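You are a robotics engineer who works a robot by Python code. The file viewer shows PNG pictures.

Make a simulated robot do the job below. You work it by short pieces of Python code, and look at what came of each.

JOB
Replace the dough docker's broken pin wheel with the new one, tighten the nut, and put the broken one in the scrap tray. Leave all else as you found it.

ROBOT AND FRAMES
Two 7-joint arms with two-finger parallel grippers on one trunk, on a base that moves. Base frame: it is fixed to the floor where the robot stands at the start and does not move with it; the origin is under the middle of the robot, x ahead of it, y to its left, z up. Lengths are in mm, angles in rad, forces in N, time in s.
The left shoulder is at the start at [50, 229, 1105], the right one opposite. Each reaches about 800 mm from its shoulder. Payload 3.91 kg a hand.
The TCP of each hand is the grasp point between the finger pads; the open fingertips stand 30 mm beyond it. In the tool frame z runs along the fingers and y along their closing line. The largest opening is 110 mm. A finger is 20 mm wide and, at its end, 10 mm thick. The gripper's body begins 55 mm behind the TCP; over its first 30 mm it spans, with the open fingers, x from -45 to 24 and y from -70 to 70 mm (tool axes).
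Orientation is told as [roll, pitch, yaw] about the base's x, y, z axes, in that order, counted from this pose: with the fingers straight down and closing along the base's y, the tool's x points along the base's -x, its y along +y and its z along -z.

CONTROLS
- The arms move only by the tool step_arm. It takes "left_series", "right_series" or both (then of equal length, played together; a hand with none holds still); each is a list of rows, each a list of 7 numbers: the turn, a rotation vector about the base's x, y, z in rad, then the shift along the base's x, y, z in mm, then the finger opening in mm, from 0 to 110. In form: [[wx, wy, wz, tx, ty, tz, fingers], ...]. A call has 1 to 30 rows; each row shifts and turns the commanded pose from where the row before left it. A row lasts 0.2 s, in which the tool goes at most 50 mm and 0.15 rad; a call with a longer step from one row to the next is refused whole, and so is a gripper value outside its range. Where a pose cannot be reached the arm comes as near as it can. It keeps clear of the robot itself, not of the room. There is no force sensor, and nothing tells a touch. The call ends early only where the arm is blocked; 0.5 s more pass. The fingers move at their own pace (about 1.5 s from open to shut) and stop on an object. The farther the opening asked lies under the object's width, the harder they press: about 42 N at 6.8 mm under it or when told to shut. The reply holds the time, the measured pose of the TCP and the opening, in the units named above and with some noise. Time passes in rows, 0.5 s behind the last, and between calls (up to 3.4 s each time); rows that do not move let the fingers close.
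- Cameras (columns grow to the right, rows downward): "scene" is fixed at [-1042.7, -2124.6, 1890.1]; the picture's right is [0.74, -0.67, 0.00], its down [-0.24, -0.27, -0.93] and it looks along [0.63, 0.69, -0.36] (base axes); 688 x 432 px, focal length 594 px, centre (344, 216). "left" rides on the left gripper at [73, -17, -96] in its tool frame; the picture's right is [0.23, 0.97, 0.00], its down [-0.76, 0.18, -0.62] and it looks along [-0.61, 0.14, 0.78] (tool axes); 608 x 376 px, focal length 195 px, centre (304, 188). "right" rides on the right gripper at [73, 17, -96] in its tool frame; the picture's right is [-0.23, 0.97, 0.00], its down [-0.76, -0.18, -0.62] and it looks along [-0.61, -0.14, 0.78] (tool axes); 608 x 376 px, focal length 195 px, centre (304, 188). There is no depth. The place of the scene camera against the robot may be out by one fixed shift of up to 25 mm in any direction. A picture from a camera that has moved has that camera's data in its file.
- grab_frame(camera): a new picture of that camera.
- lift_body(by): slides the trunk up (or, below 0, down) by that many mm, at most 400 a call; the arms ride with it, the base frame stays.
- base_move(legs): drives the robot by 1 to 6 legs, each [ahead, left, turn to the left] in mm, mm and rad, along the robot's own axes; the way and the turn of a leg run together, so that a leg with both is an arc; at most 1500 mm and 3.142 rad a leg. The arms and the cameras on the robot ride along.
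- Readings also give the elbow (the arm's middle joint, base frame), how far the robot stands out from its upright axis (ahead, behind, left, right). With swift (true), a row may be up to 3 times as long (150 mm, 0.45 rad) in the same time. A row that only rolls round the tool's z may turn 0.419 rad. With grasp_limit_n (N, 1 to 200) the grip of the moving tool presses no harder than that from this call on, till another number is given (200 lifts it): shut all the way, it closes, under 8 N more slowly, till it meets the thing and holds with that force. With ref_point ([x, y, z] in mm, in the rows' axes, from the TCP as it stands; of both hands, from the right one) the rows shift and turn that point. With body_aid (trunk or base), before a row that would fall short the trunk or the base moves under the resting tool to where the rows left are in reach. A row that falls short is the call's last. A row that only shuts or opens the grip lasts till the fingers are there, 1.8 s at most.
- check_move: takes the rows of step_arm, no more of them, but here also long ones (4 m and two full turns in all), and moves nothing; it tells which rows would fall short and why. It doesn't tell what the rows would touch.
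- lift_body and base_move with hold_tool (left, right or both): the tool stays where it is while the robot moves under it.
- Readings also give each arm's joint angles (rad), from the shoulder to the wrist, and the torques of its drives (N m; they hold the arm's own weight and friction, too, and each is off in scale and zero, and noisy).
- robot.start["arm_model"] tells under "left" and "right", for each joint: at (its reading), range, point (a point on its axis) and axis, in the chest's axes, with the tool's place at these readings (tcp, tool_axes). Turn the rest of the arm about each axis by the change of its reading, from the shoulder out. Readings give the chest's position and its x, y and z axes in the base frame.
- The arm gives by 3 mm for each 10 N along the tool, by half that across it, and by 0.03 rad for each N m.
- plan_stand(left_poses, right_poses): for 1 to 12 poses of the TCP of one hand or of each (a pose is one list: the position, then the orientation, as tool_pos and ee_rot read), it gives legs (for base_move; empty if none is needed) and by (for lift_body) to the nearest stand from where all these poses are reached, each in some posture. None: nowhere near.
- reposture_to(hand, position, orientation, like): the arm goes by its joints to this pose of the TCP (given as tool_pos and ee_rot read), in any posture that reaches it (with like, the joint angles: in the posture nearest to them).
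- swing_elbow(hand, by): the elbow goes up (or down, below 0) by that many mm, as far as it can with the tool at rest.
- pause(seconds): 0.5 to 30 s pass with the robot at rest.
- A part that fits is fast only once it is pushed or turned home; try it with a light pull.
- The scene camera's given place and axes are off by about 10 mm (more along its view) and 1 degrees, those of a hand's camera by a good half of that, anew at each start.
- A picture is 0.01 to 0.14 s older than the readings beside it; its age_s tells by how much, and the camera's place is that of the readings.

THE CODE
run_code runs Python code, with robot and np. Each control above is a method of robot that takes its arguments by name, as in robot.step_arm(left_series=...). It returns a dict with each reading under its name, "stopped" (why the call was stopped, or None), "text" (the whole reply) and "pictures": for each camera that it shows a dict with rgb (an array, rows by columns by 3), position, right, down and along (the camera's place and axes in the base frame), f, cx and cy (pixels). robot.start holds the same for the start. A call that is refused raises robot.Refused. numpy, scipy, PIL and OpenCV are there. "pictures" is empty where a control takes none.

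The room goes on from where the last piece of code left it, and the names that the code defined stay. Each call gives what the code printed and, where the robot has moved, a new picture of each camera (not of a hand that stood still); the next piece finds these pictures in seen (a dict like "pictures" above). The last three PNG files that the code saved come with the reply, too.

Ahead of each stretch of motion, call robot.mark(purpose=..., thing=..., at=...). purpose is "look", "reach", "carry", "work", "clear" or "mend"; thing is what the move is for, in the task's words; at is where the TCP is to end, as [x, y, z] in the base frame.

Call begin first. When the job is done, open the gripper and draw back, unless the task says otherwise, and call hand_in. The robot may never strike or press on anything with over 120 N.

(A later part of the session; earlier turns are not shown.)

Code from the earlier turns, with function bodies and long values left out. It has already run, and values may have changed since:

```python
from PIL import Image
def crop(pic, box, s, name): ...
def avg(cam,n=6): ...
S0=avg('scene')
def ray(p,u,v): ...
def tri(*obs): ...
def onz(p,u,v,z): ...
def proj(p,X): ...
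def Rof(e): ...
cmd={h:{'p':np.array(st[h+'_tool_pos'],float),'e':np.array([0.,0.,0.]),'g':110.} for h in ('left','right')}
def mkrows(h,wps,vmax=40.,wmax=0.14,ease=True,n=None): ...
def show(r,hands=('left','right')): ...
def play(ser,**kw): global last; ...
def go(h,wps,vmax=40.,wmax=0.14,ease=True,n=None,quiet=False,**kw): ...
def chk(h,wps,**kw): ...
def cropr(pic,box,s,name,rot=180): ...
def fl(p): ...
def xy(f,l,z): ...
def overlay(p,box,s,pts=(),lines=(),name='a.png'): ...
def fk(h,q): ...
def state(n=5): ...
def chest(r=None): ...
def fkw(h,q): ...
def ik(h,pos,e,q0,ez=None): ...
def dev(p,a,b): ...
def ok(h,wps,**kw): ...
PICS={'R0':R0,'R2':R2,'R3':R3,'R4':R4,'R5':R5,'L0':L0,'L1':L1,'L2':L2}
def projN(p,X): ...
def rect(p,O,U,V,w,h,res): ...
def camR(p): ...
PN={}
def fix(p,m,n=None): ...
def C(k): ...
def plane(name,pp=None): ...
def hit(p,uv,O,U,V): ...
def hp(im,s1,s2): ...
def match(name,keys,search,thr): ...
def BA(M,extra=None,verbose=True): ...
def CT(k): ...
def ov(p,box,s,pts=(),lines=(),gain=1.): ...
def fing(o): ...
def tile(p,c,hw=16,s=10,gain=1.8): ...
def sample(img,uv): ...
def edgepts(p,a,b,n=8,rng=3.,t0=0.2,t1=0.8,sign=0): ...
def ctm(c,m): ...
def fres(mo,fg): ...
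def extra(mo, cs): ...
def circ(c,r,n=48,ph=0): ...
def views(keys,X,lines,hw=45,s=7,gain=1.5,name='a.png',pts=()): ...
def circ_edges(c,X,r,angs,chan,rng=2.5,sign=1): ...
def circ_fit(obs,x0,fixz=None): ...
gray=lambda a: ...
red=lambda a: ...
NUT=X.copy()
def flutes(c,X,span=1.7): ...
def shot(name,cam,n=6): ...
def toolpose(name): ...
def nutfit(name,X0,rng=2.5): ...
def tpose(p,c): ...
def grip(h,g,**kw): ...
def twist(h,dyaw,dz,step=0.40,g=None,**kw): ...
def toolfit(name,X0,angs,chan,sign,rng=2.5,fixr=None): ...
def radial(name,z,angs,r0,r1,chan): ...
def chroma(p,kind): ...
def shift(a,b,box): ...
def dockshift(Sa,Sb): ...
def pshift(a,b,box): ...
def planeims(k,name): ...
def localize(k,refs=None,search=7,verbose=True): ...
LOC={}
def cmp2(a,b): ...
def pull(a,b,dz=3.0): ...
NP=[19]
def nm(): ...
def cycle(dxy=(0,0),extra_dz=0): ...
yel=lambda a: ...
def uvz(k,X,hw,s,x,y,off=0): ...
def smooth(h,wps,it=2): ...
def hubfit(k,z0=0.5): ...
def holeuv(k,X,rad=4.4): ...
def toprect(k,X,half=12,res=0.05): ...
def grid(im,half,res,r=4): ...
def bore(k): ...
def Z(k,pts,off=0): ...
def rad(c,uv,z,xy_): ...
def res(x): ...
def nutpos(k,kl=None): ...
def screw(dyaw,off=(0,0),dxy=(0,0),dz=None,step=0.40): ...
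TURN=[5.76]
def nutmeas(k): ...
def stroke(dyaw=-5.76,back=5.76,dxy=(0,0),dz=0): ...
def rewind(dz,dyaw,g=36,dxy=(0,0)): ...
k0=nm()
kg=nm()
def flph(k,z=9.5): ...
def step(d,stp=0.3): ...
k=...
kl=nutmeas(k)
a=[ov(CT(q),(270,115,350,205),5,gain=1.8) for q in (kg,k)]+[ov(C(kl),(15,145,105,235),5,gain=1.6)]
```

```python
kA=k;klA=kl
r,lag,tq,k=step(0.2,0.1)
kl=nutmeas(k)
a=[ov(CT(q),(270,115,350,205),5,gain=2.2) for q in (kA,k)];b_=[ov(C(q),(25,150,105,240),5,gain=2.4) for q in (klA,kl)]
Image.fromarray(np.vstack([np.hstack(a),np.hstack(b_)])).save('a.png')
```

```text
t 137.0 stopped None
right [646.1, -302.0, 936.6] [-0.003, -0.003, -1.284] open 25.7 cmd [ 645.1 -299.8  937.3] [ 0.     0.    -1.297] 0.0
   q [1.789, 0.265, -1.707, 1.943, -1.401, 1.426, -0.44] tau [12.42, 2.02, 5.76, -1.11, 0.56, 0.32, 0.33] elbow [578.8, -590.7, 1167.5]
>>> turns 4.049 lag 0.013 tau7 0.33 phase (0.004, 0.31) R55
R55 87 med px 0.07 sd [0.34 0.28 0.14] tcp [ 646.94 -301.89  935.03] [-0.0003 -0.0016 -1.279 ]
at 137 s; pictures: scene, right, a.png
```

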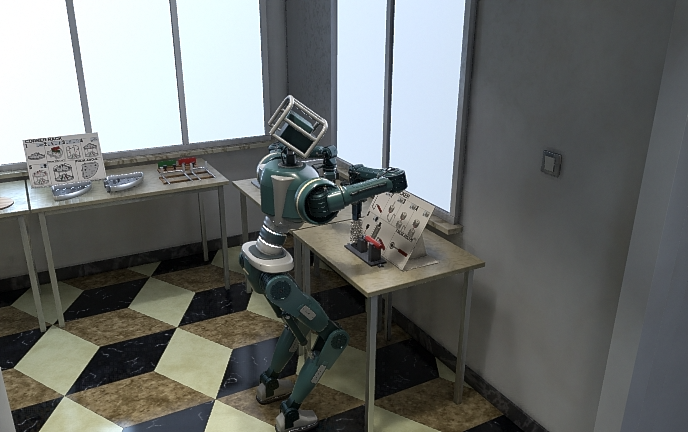

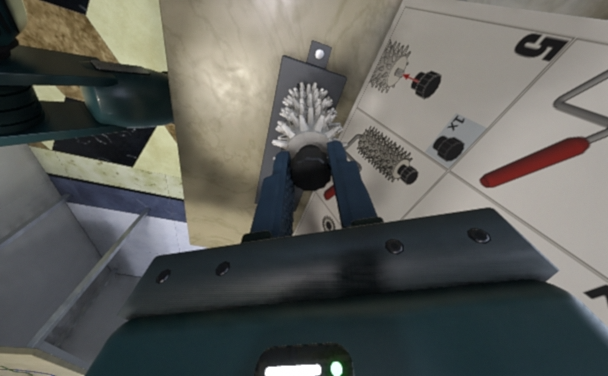

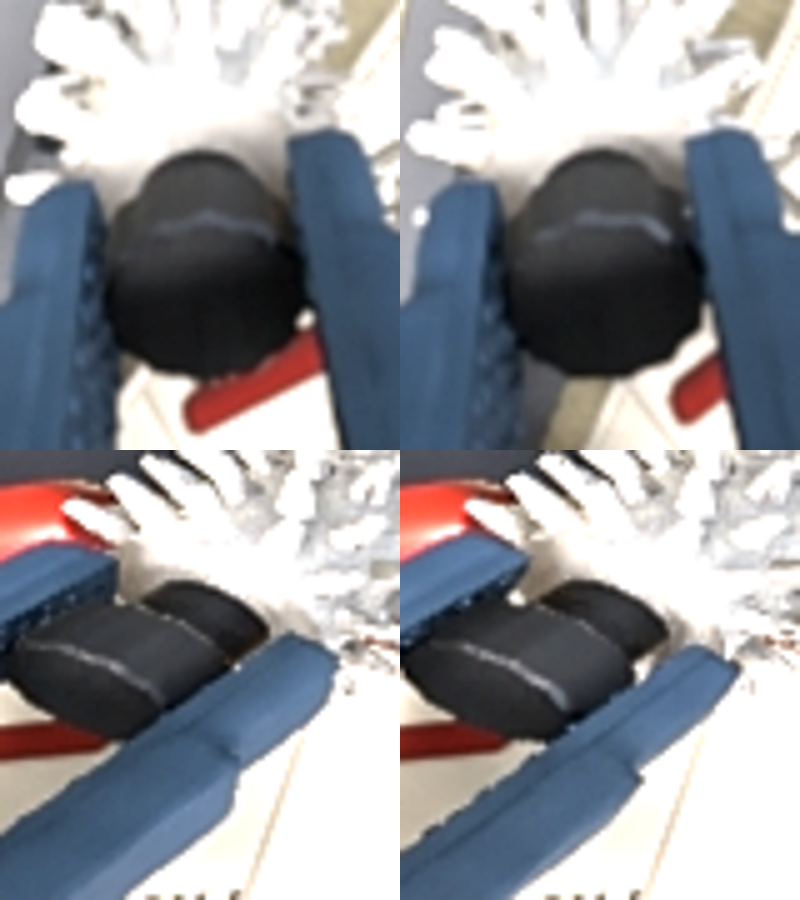

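```python
end=xy(655,-300,1020)
robot.mark(purpose='clear',thing="dough docker's nut",at=[float(v) for v in end])
r=grip('right',50)
p=cmd['right']['p'].copy();e=cmd['right']['e'].copy()
r=go('right',[(p+[0,0,40],e,70)],vmax=20)
shot('R60','right');LOC['R60']=localize('R60');shot('L60','left');LOC['L60']=localize('L60')
X=np.array([646.5,-301,927.5,13.1])
for it in range(3):
    obs=[]
    for k in ['R60','L60']:
        c=C(k);d=X[:3]-c['position'];az=np.arctan2(d[1],d[0])
        obs.append((c,circ_edges(c,X[:3],X[3],az+np.linspace(-1.5,1.5,60),red,rng=2.5)))
    X,sd=circ_fit(obs,X)
print('nut top now',X,sd,'at start',NUT)
views(['R60','L60'],X[:3]-[0,0,20],[circ(X,X[3])],hw=50,s=7,gain=1.3)
```

```text
t 137.7 stopped None
right [646.1, -302.1, 936.5] [-0.003, -0.003, -1.292] open 50.6 cmd [ 645.1 -299.8  937.3] [ 0.     0.    -1.297] 50.0
   q [1.789, 0.265, -1.709, 1.943, -1.401, 1.426, -0.431] tau [12.3, 0.69, 6.49, -1.04, 0.13, 0.01, -0.03] elbow [578.8, -590.7, 1167.5]
t 138.8 stopped None
right [646.4, -301.8, 975.7] [-0.001, -0.001, -1.292] open 70.0 cmd [ 645.1 -299.8  977.3] [ 0.     0.    -1.297] 70.0
   q [1.847, 0.272, -1.637, 1.925, -1.318, 1.491, -0.447] tau [12.37, 1.2, 6.45, -1.87, 0.16, 0.09, -0.14] elbow [573.0, -593.4, 1184.3]
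R60 61 med px 0.07 sd [0.38 0.23 0.13] tcp [ 646.47 -301.9   974.85] [ 0.0025 -0.0013 -1.2919]
L60 202 med px 0.08 sd [0.17 0.16 0.18] tcp [695.03 -55.48 964.12] [ 0.0029 -0.0013 -0.5956]
nut top now [ 646.2659 -300.4248  928.6224   13.2635] 0.5550525220245132 at start [ 645.1475 -300.8506  927.9948   12.9996]
at 139 s; pictures: scene, right, a.png
```

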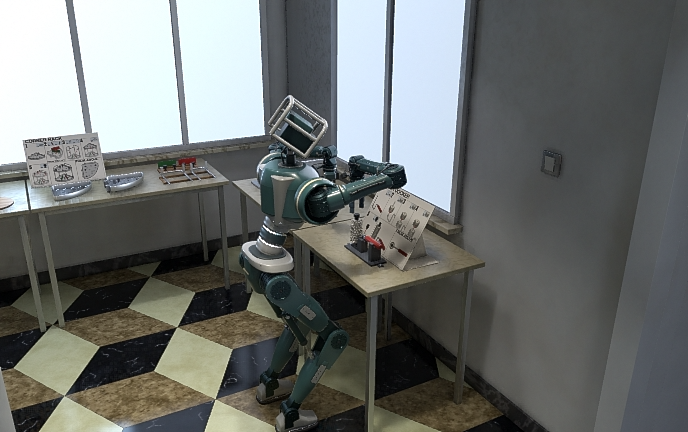

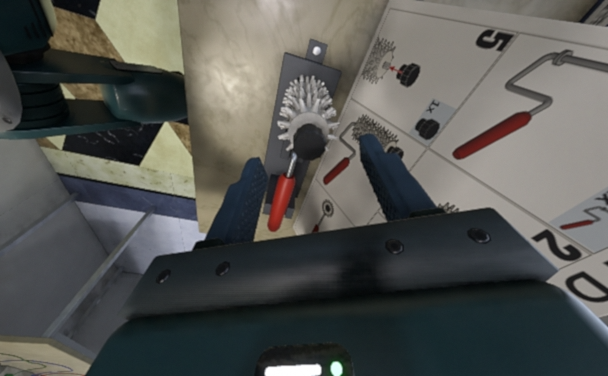

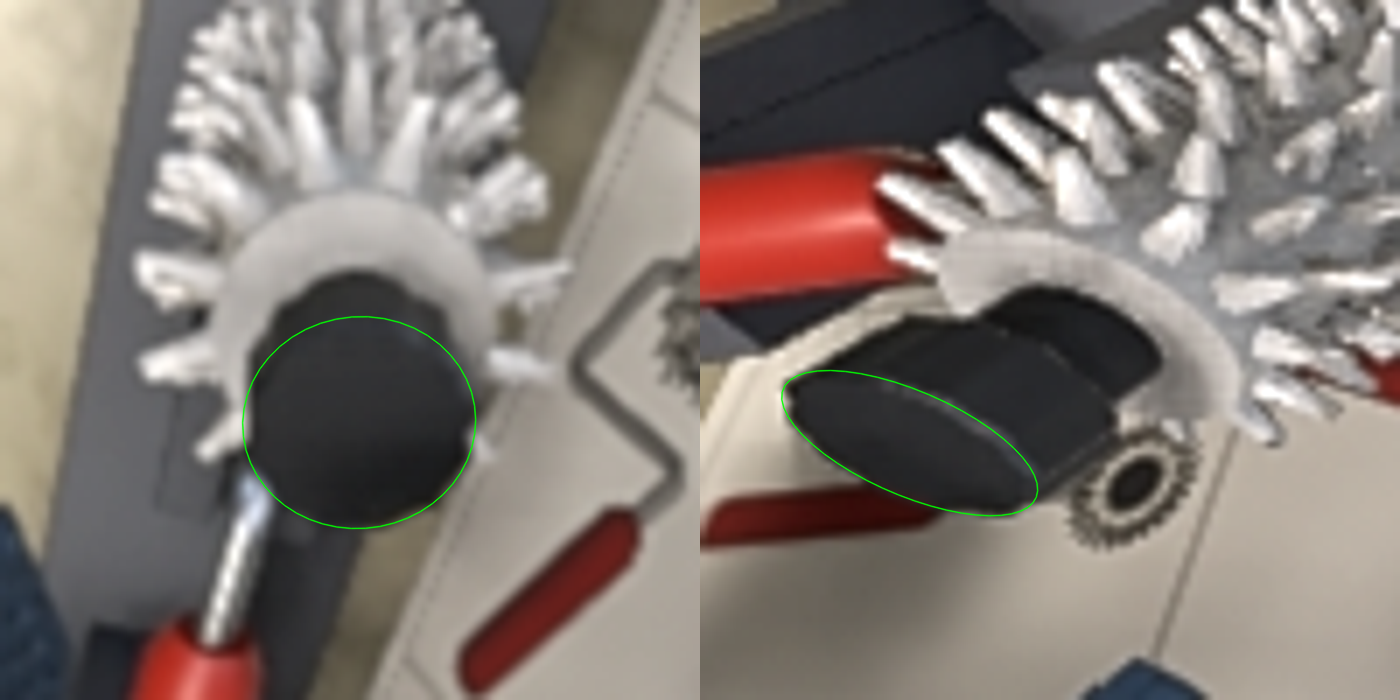

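```python
w=[(end,e,90)]
if ok('right',w): r=go('right',w,vmax=34)
S9=avg('scene',14)
dockshift(S0,S9)
g0,g9=gray(S0['rgb'].astype(np.float32)),gray(S9['rgb'].astype(np.float32))
print('nut',shift(g0,g9,(351,211,362,218)),'card',shift(g0,g9,(382,182,410,200)),'stand',shift(g0,g9,(343,243,362,258)))
Image.fromarray(np.hstack([ov(p,(335,175,445,280),6) for p in (S0,S9)])).save('a.png')
shot('L61','left');crop(PICS['L61'],(0,80,220,240),5,'b.png')
```

```text
every row is in reach
t 140.8 stopped None
right [574.3, -439.4, 1020.7] [0.005, -0.002, -1.293] open 89.7 cmd [ 571.6 -438.6 1020. ] [ 0.     0.    -1.297] 90.0
   q [1.96, 0.819, -1.566, 2.292, -1.183, 1.611, -0.6] tau [9.05, -1.23, 5.22, -2.49, 0.03, -0.04, -0.06] elbow [461.1, -717.7, 1190.3]
handle left [ 0.0533 -0.0041] handle right [0.0582 0.0291] wheel bottom [ 0.5122 -0.3582] card red [0.0095 0.0141]
nut [0.4793 0.3842] card [ 0.3018 -0.3514] stand [0.0094 0.0099]
at 141 s; pictures: scene, right, a.png, b.png
```

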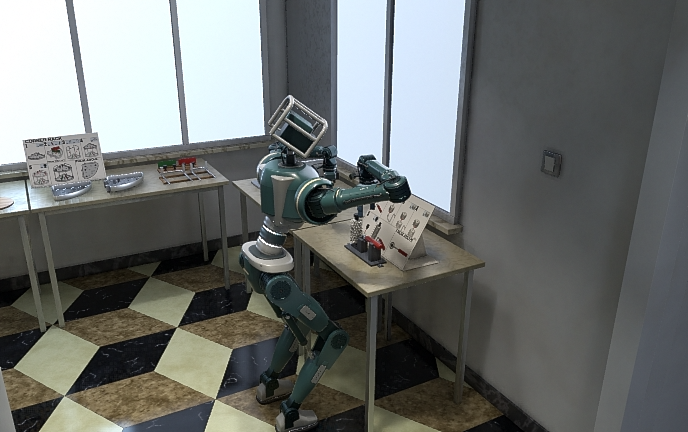

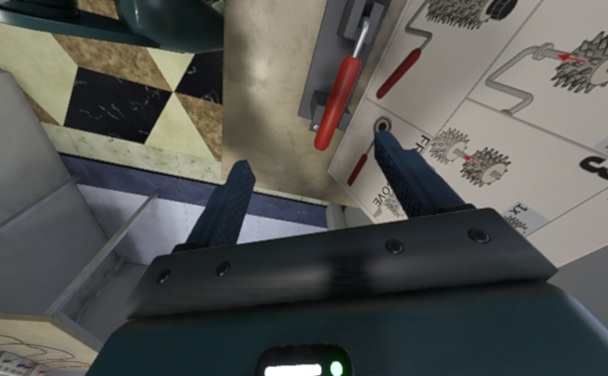

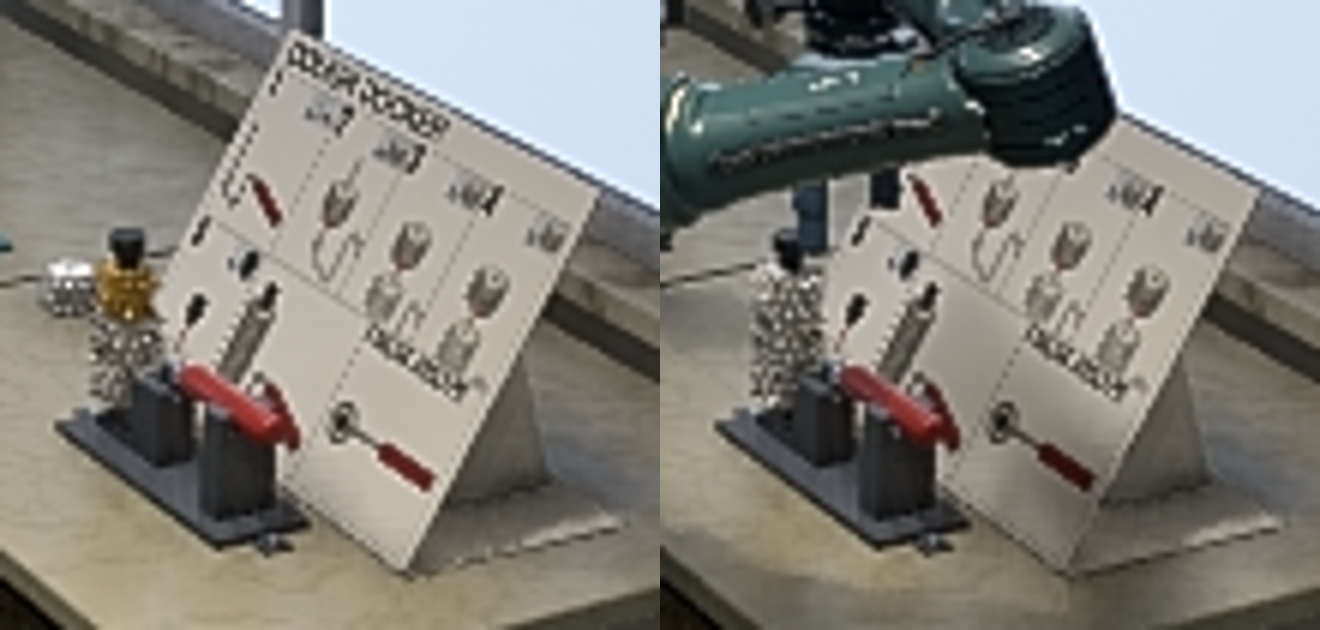

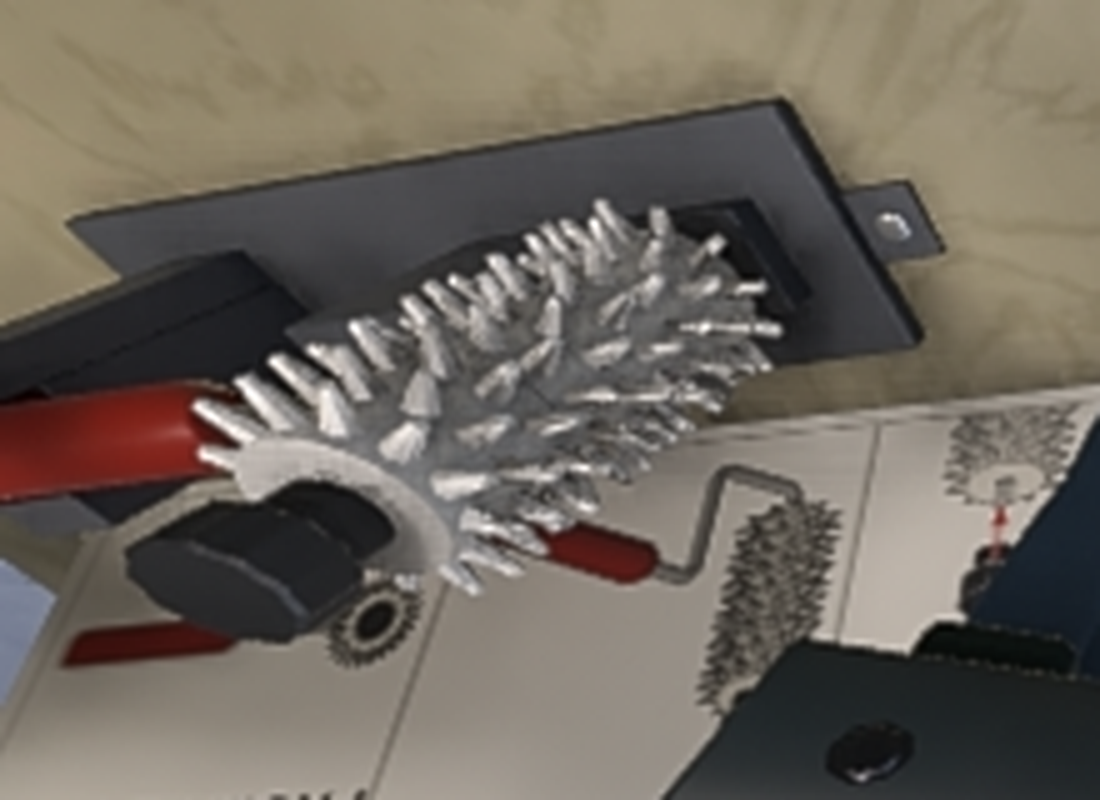

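Request:
hand_in()

```text
Handed in.
```

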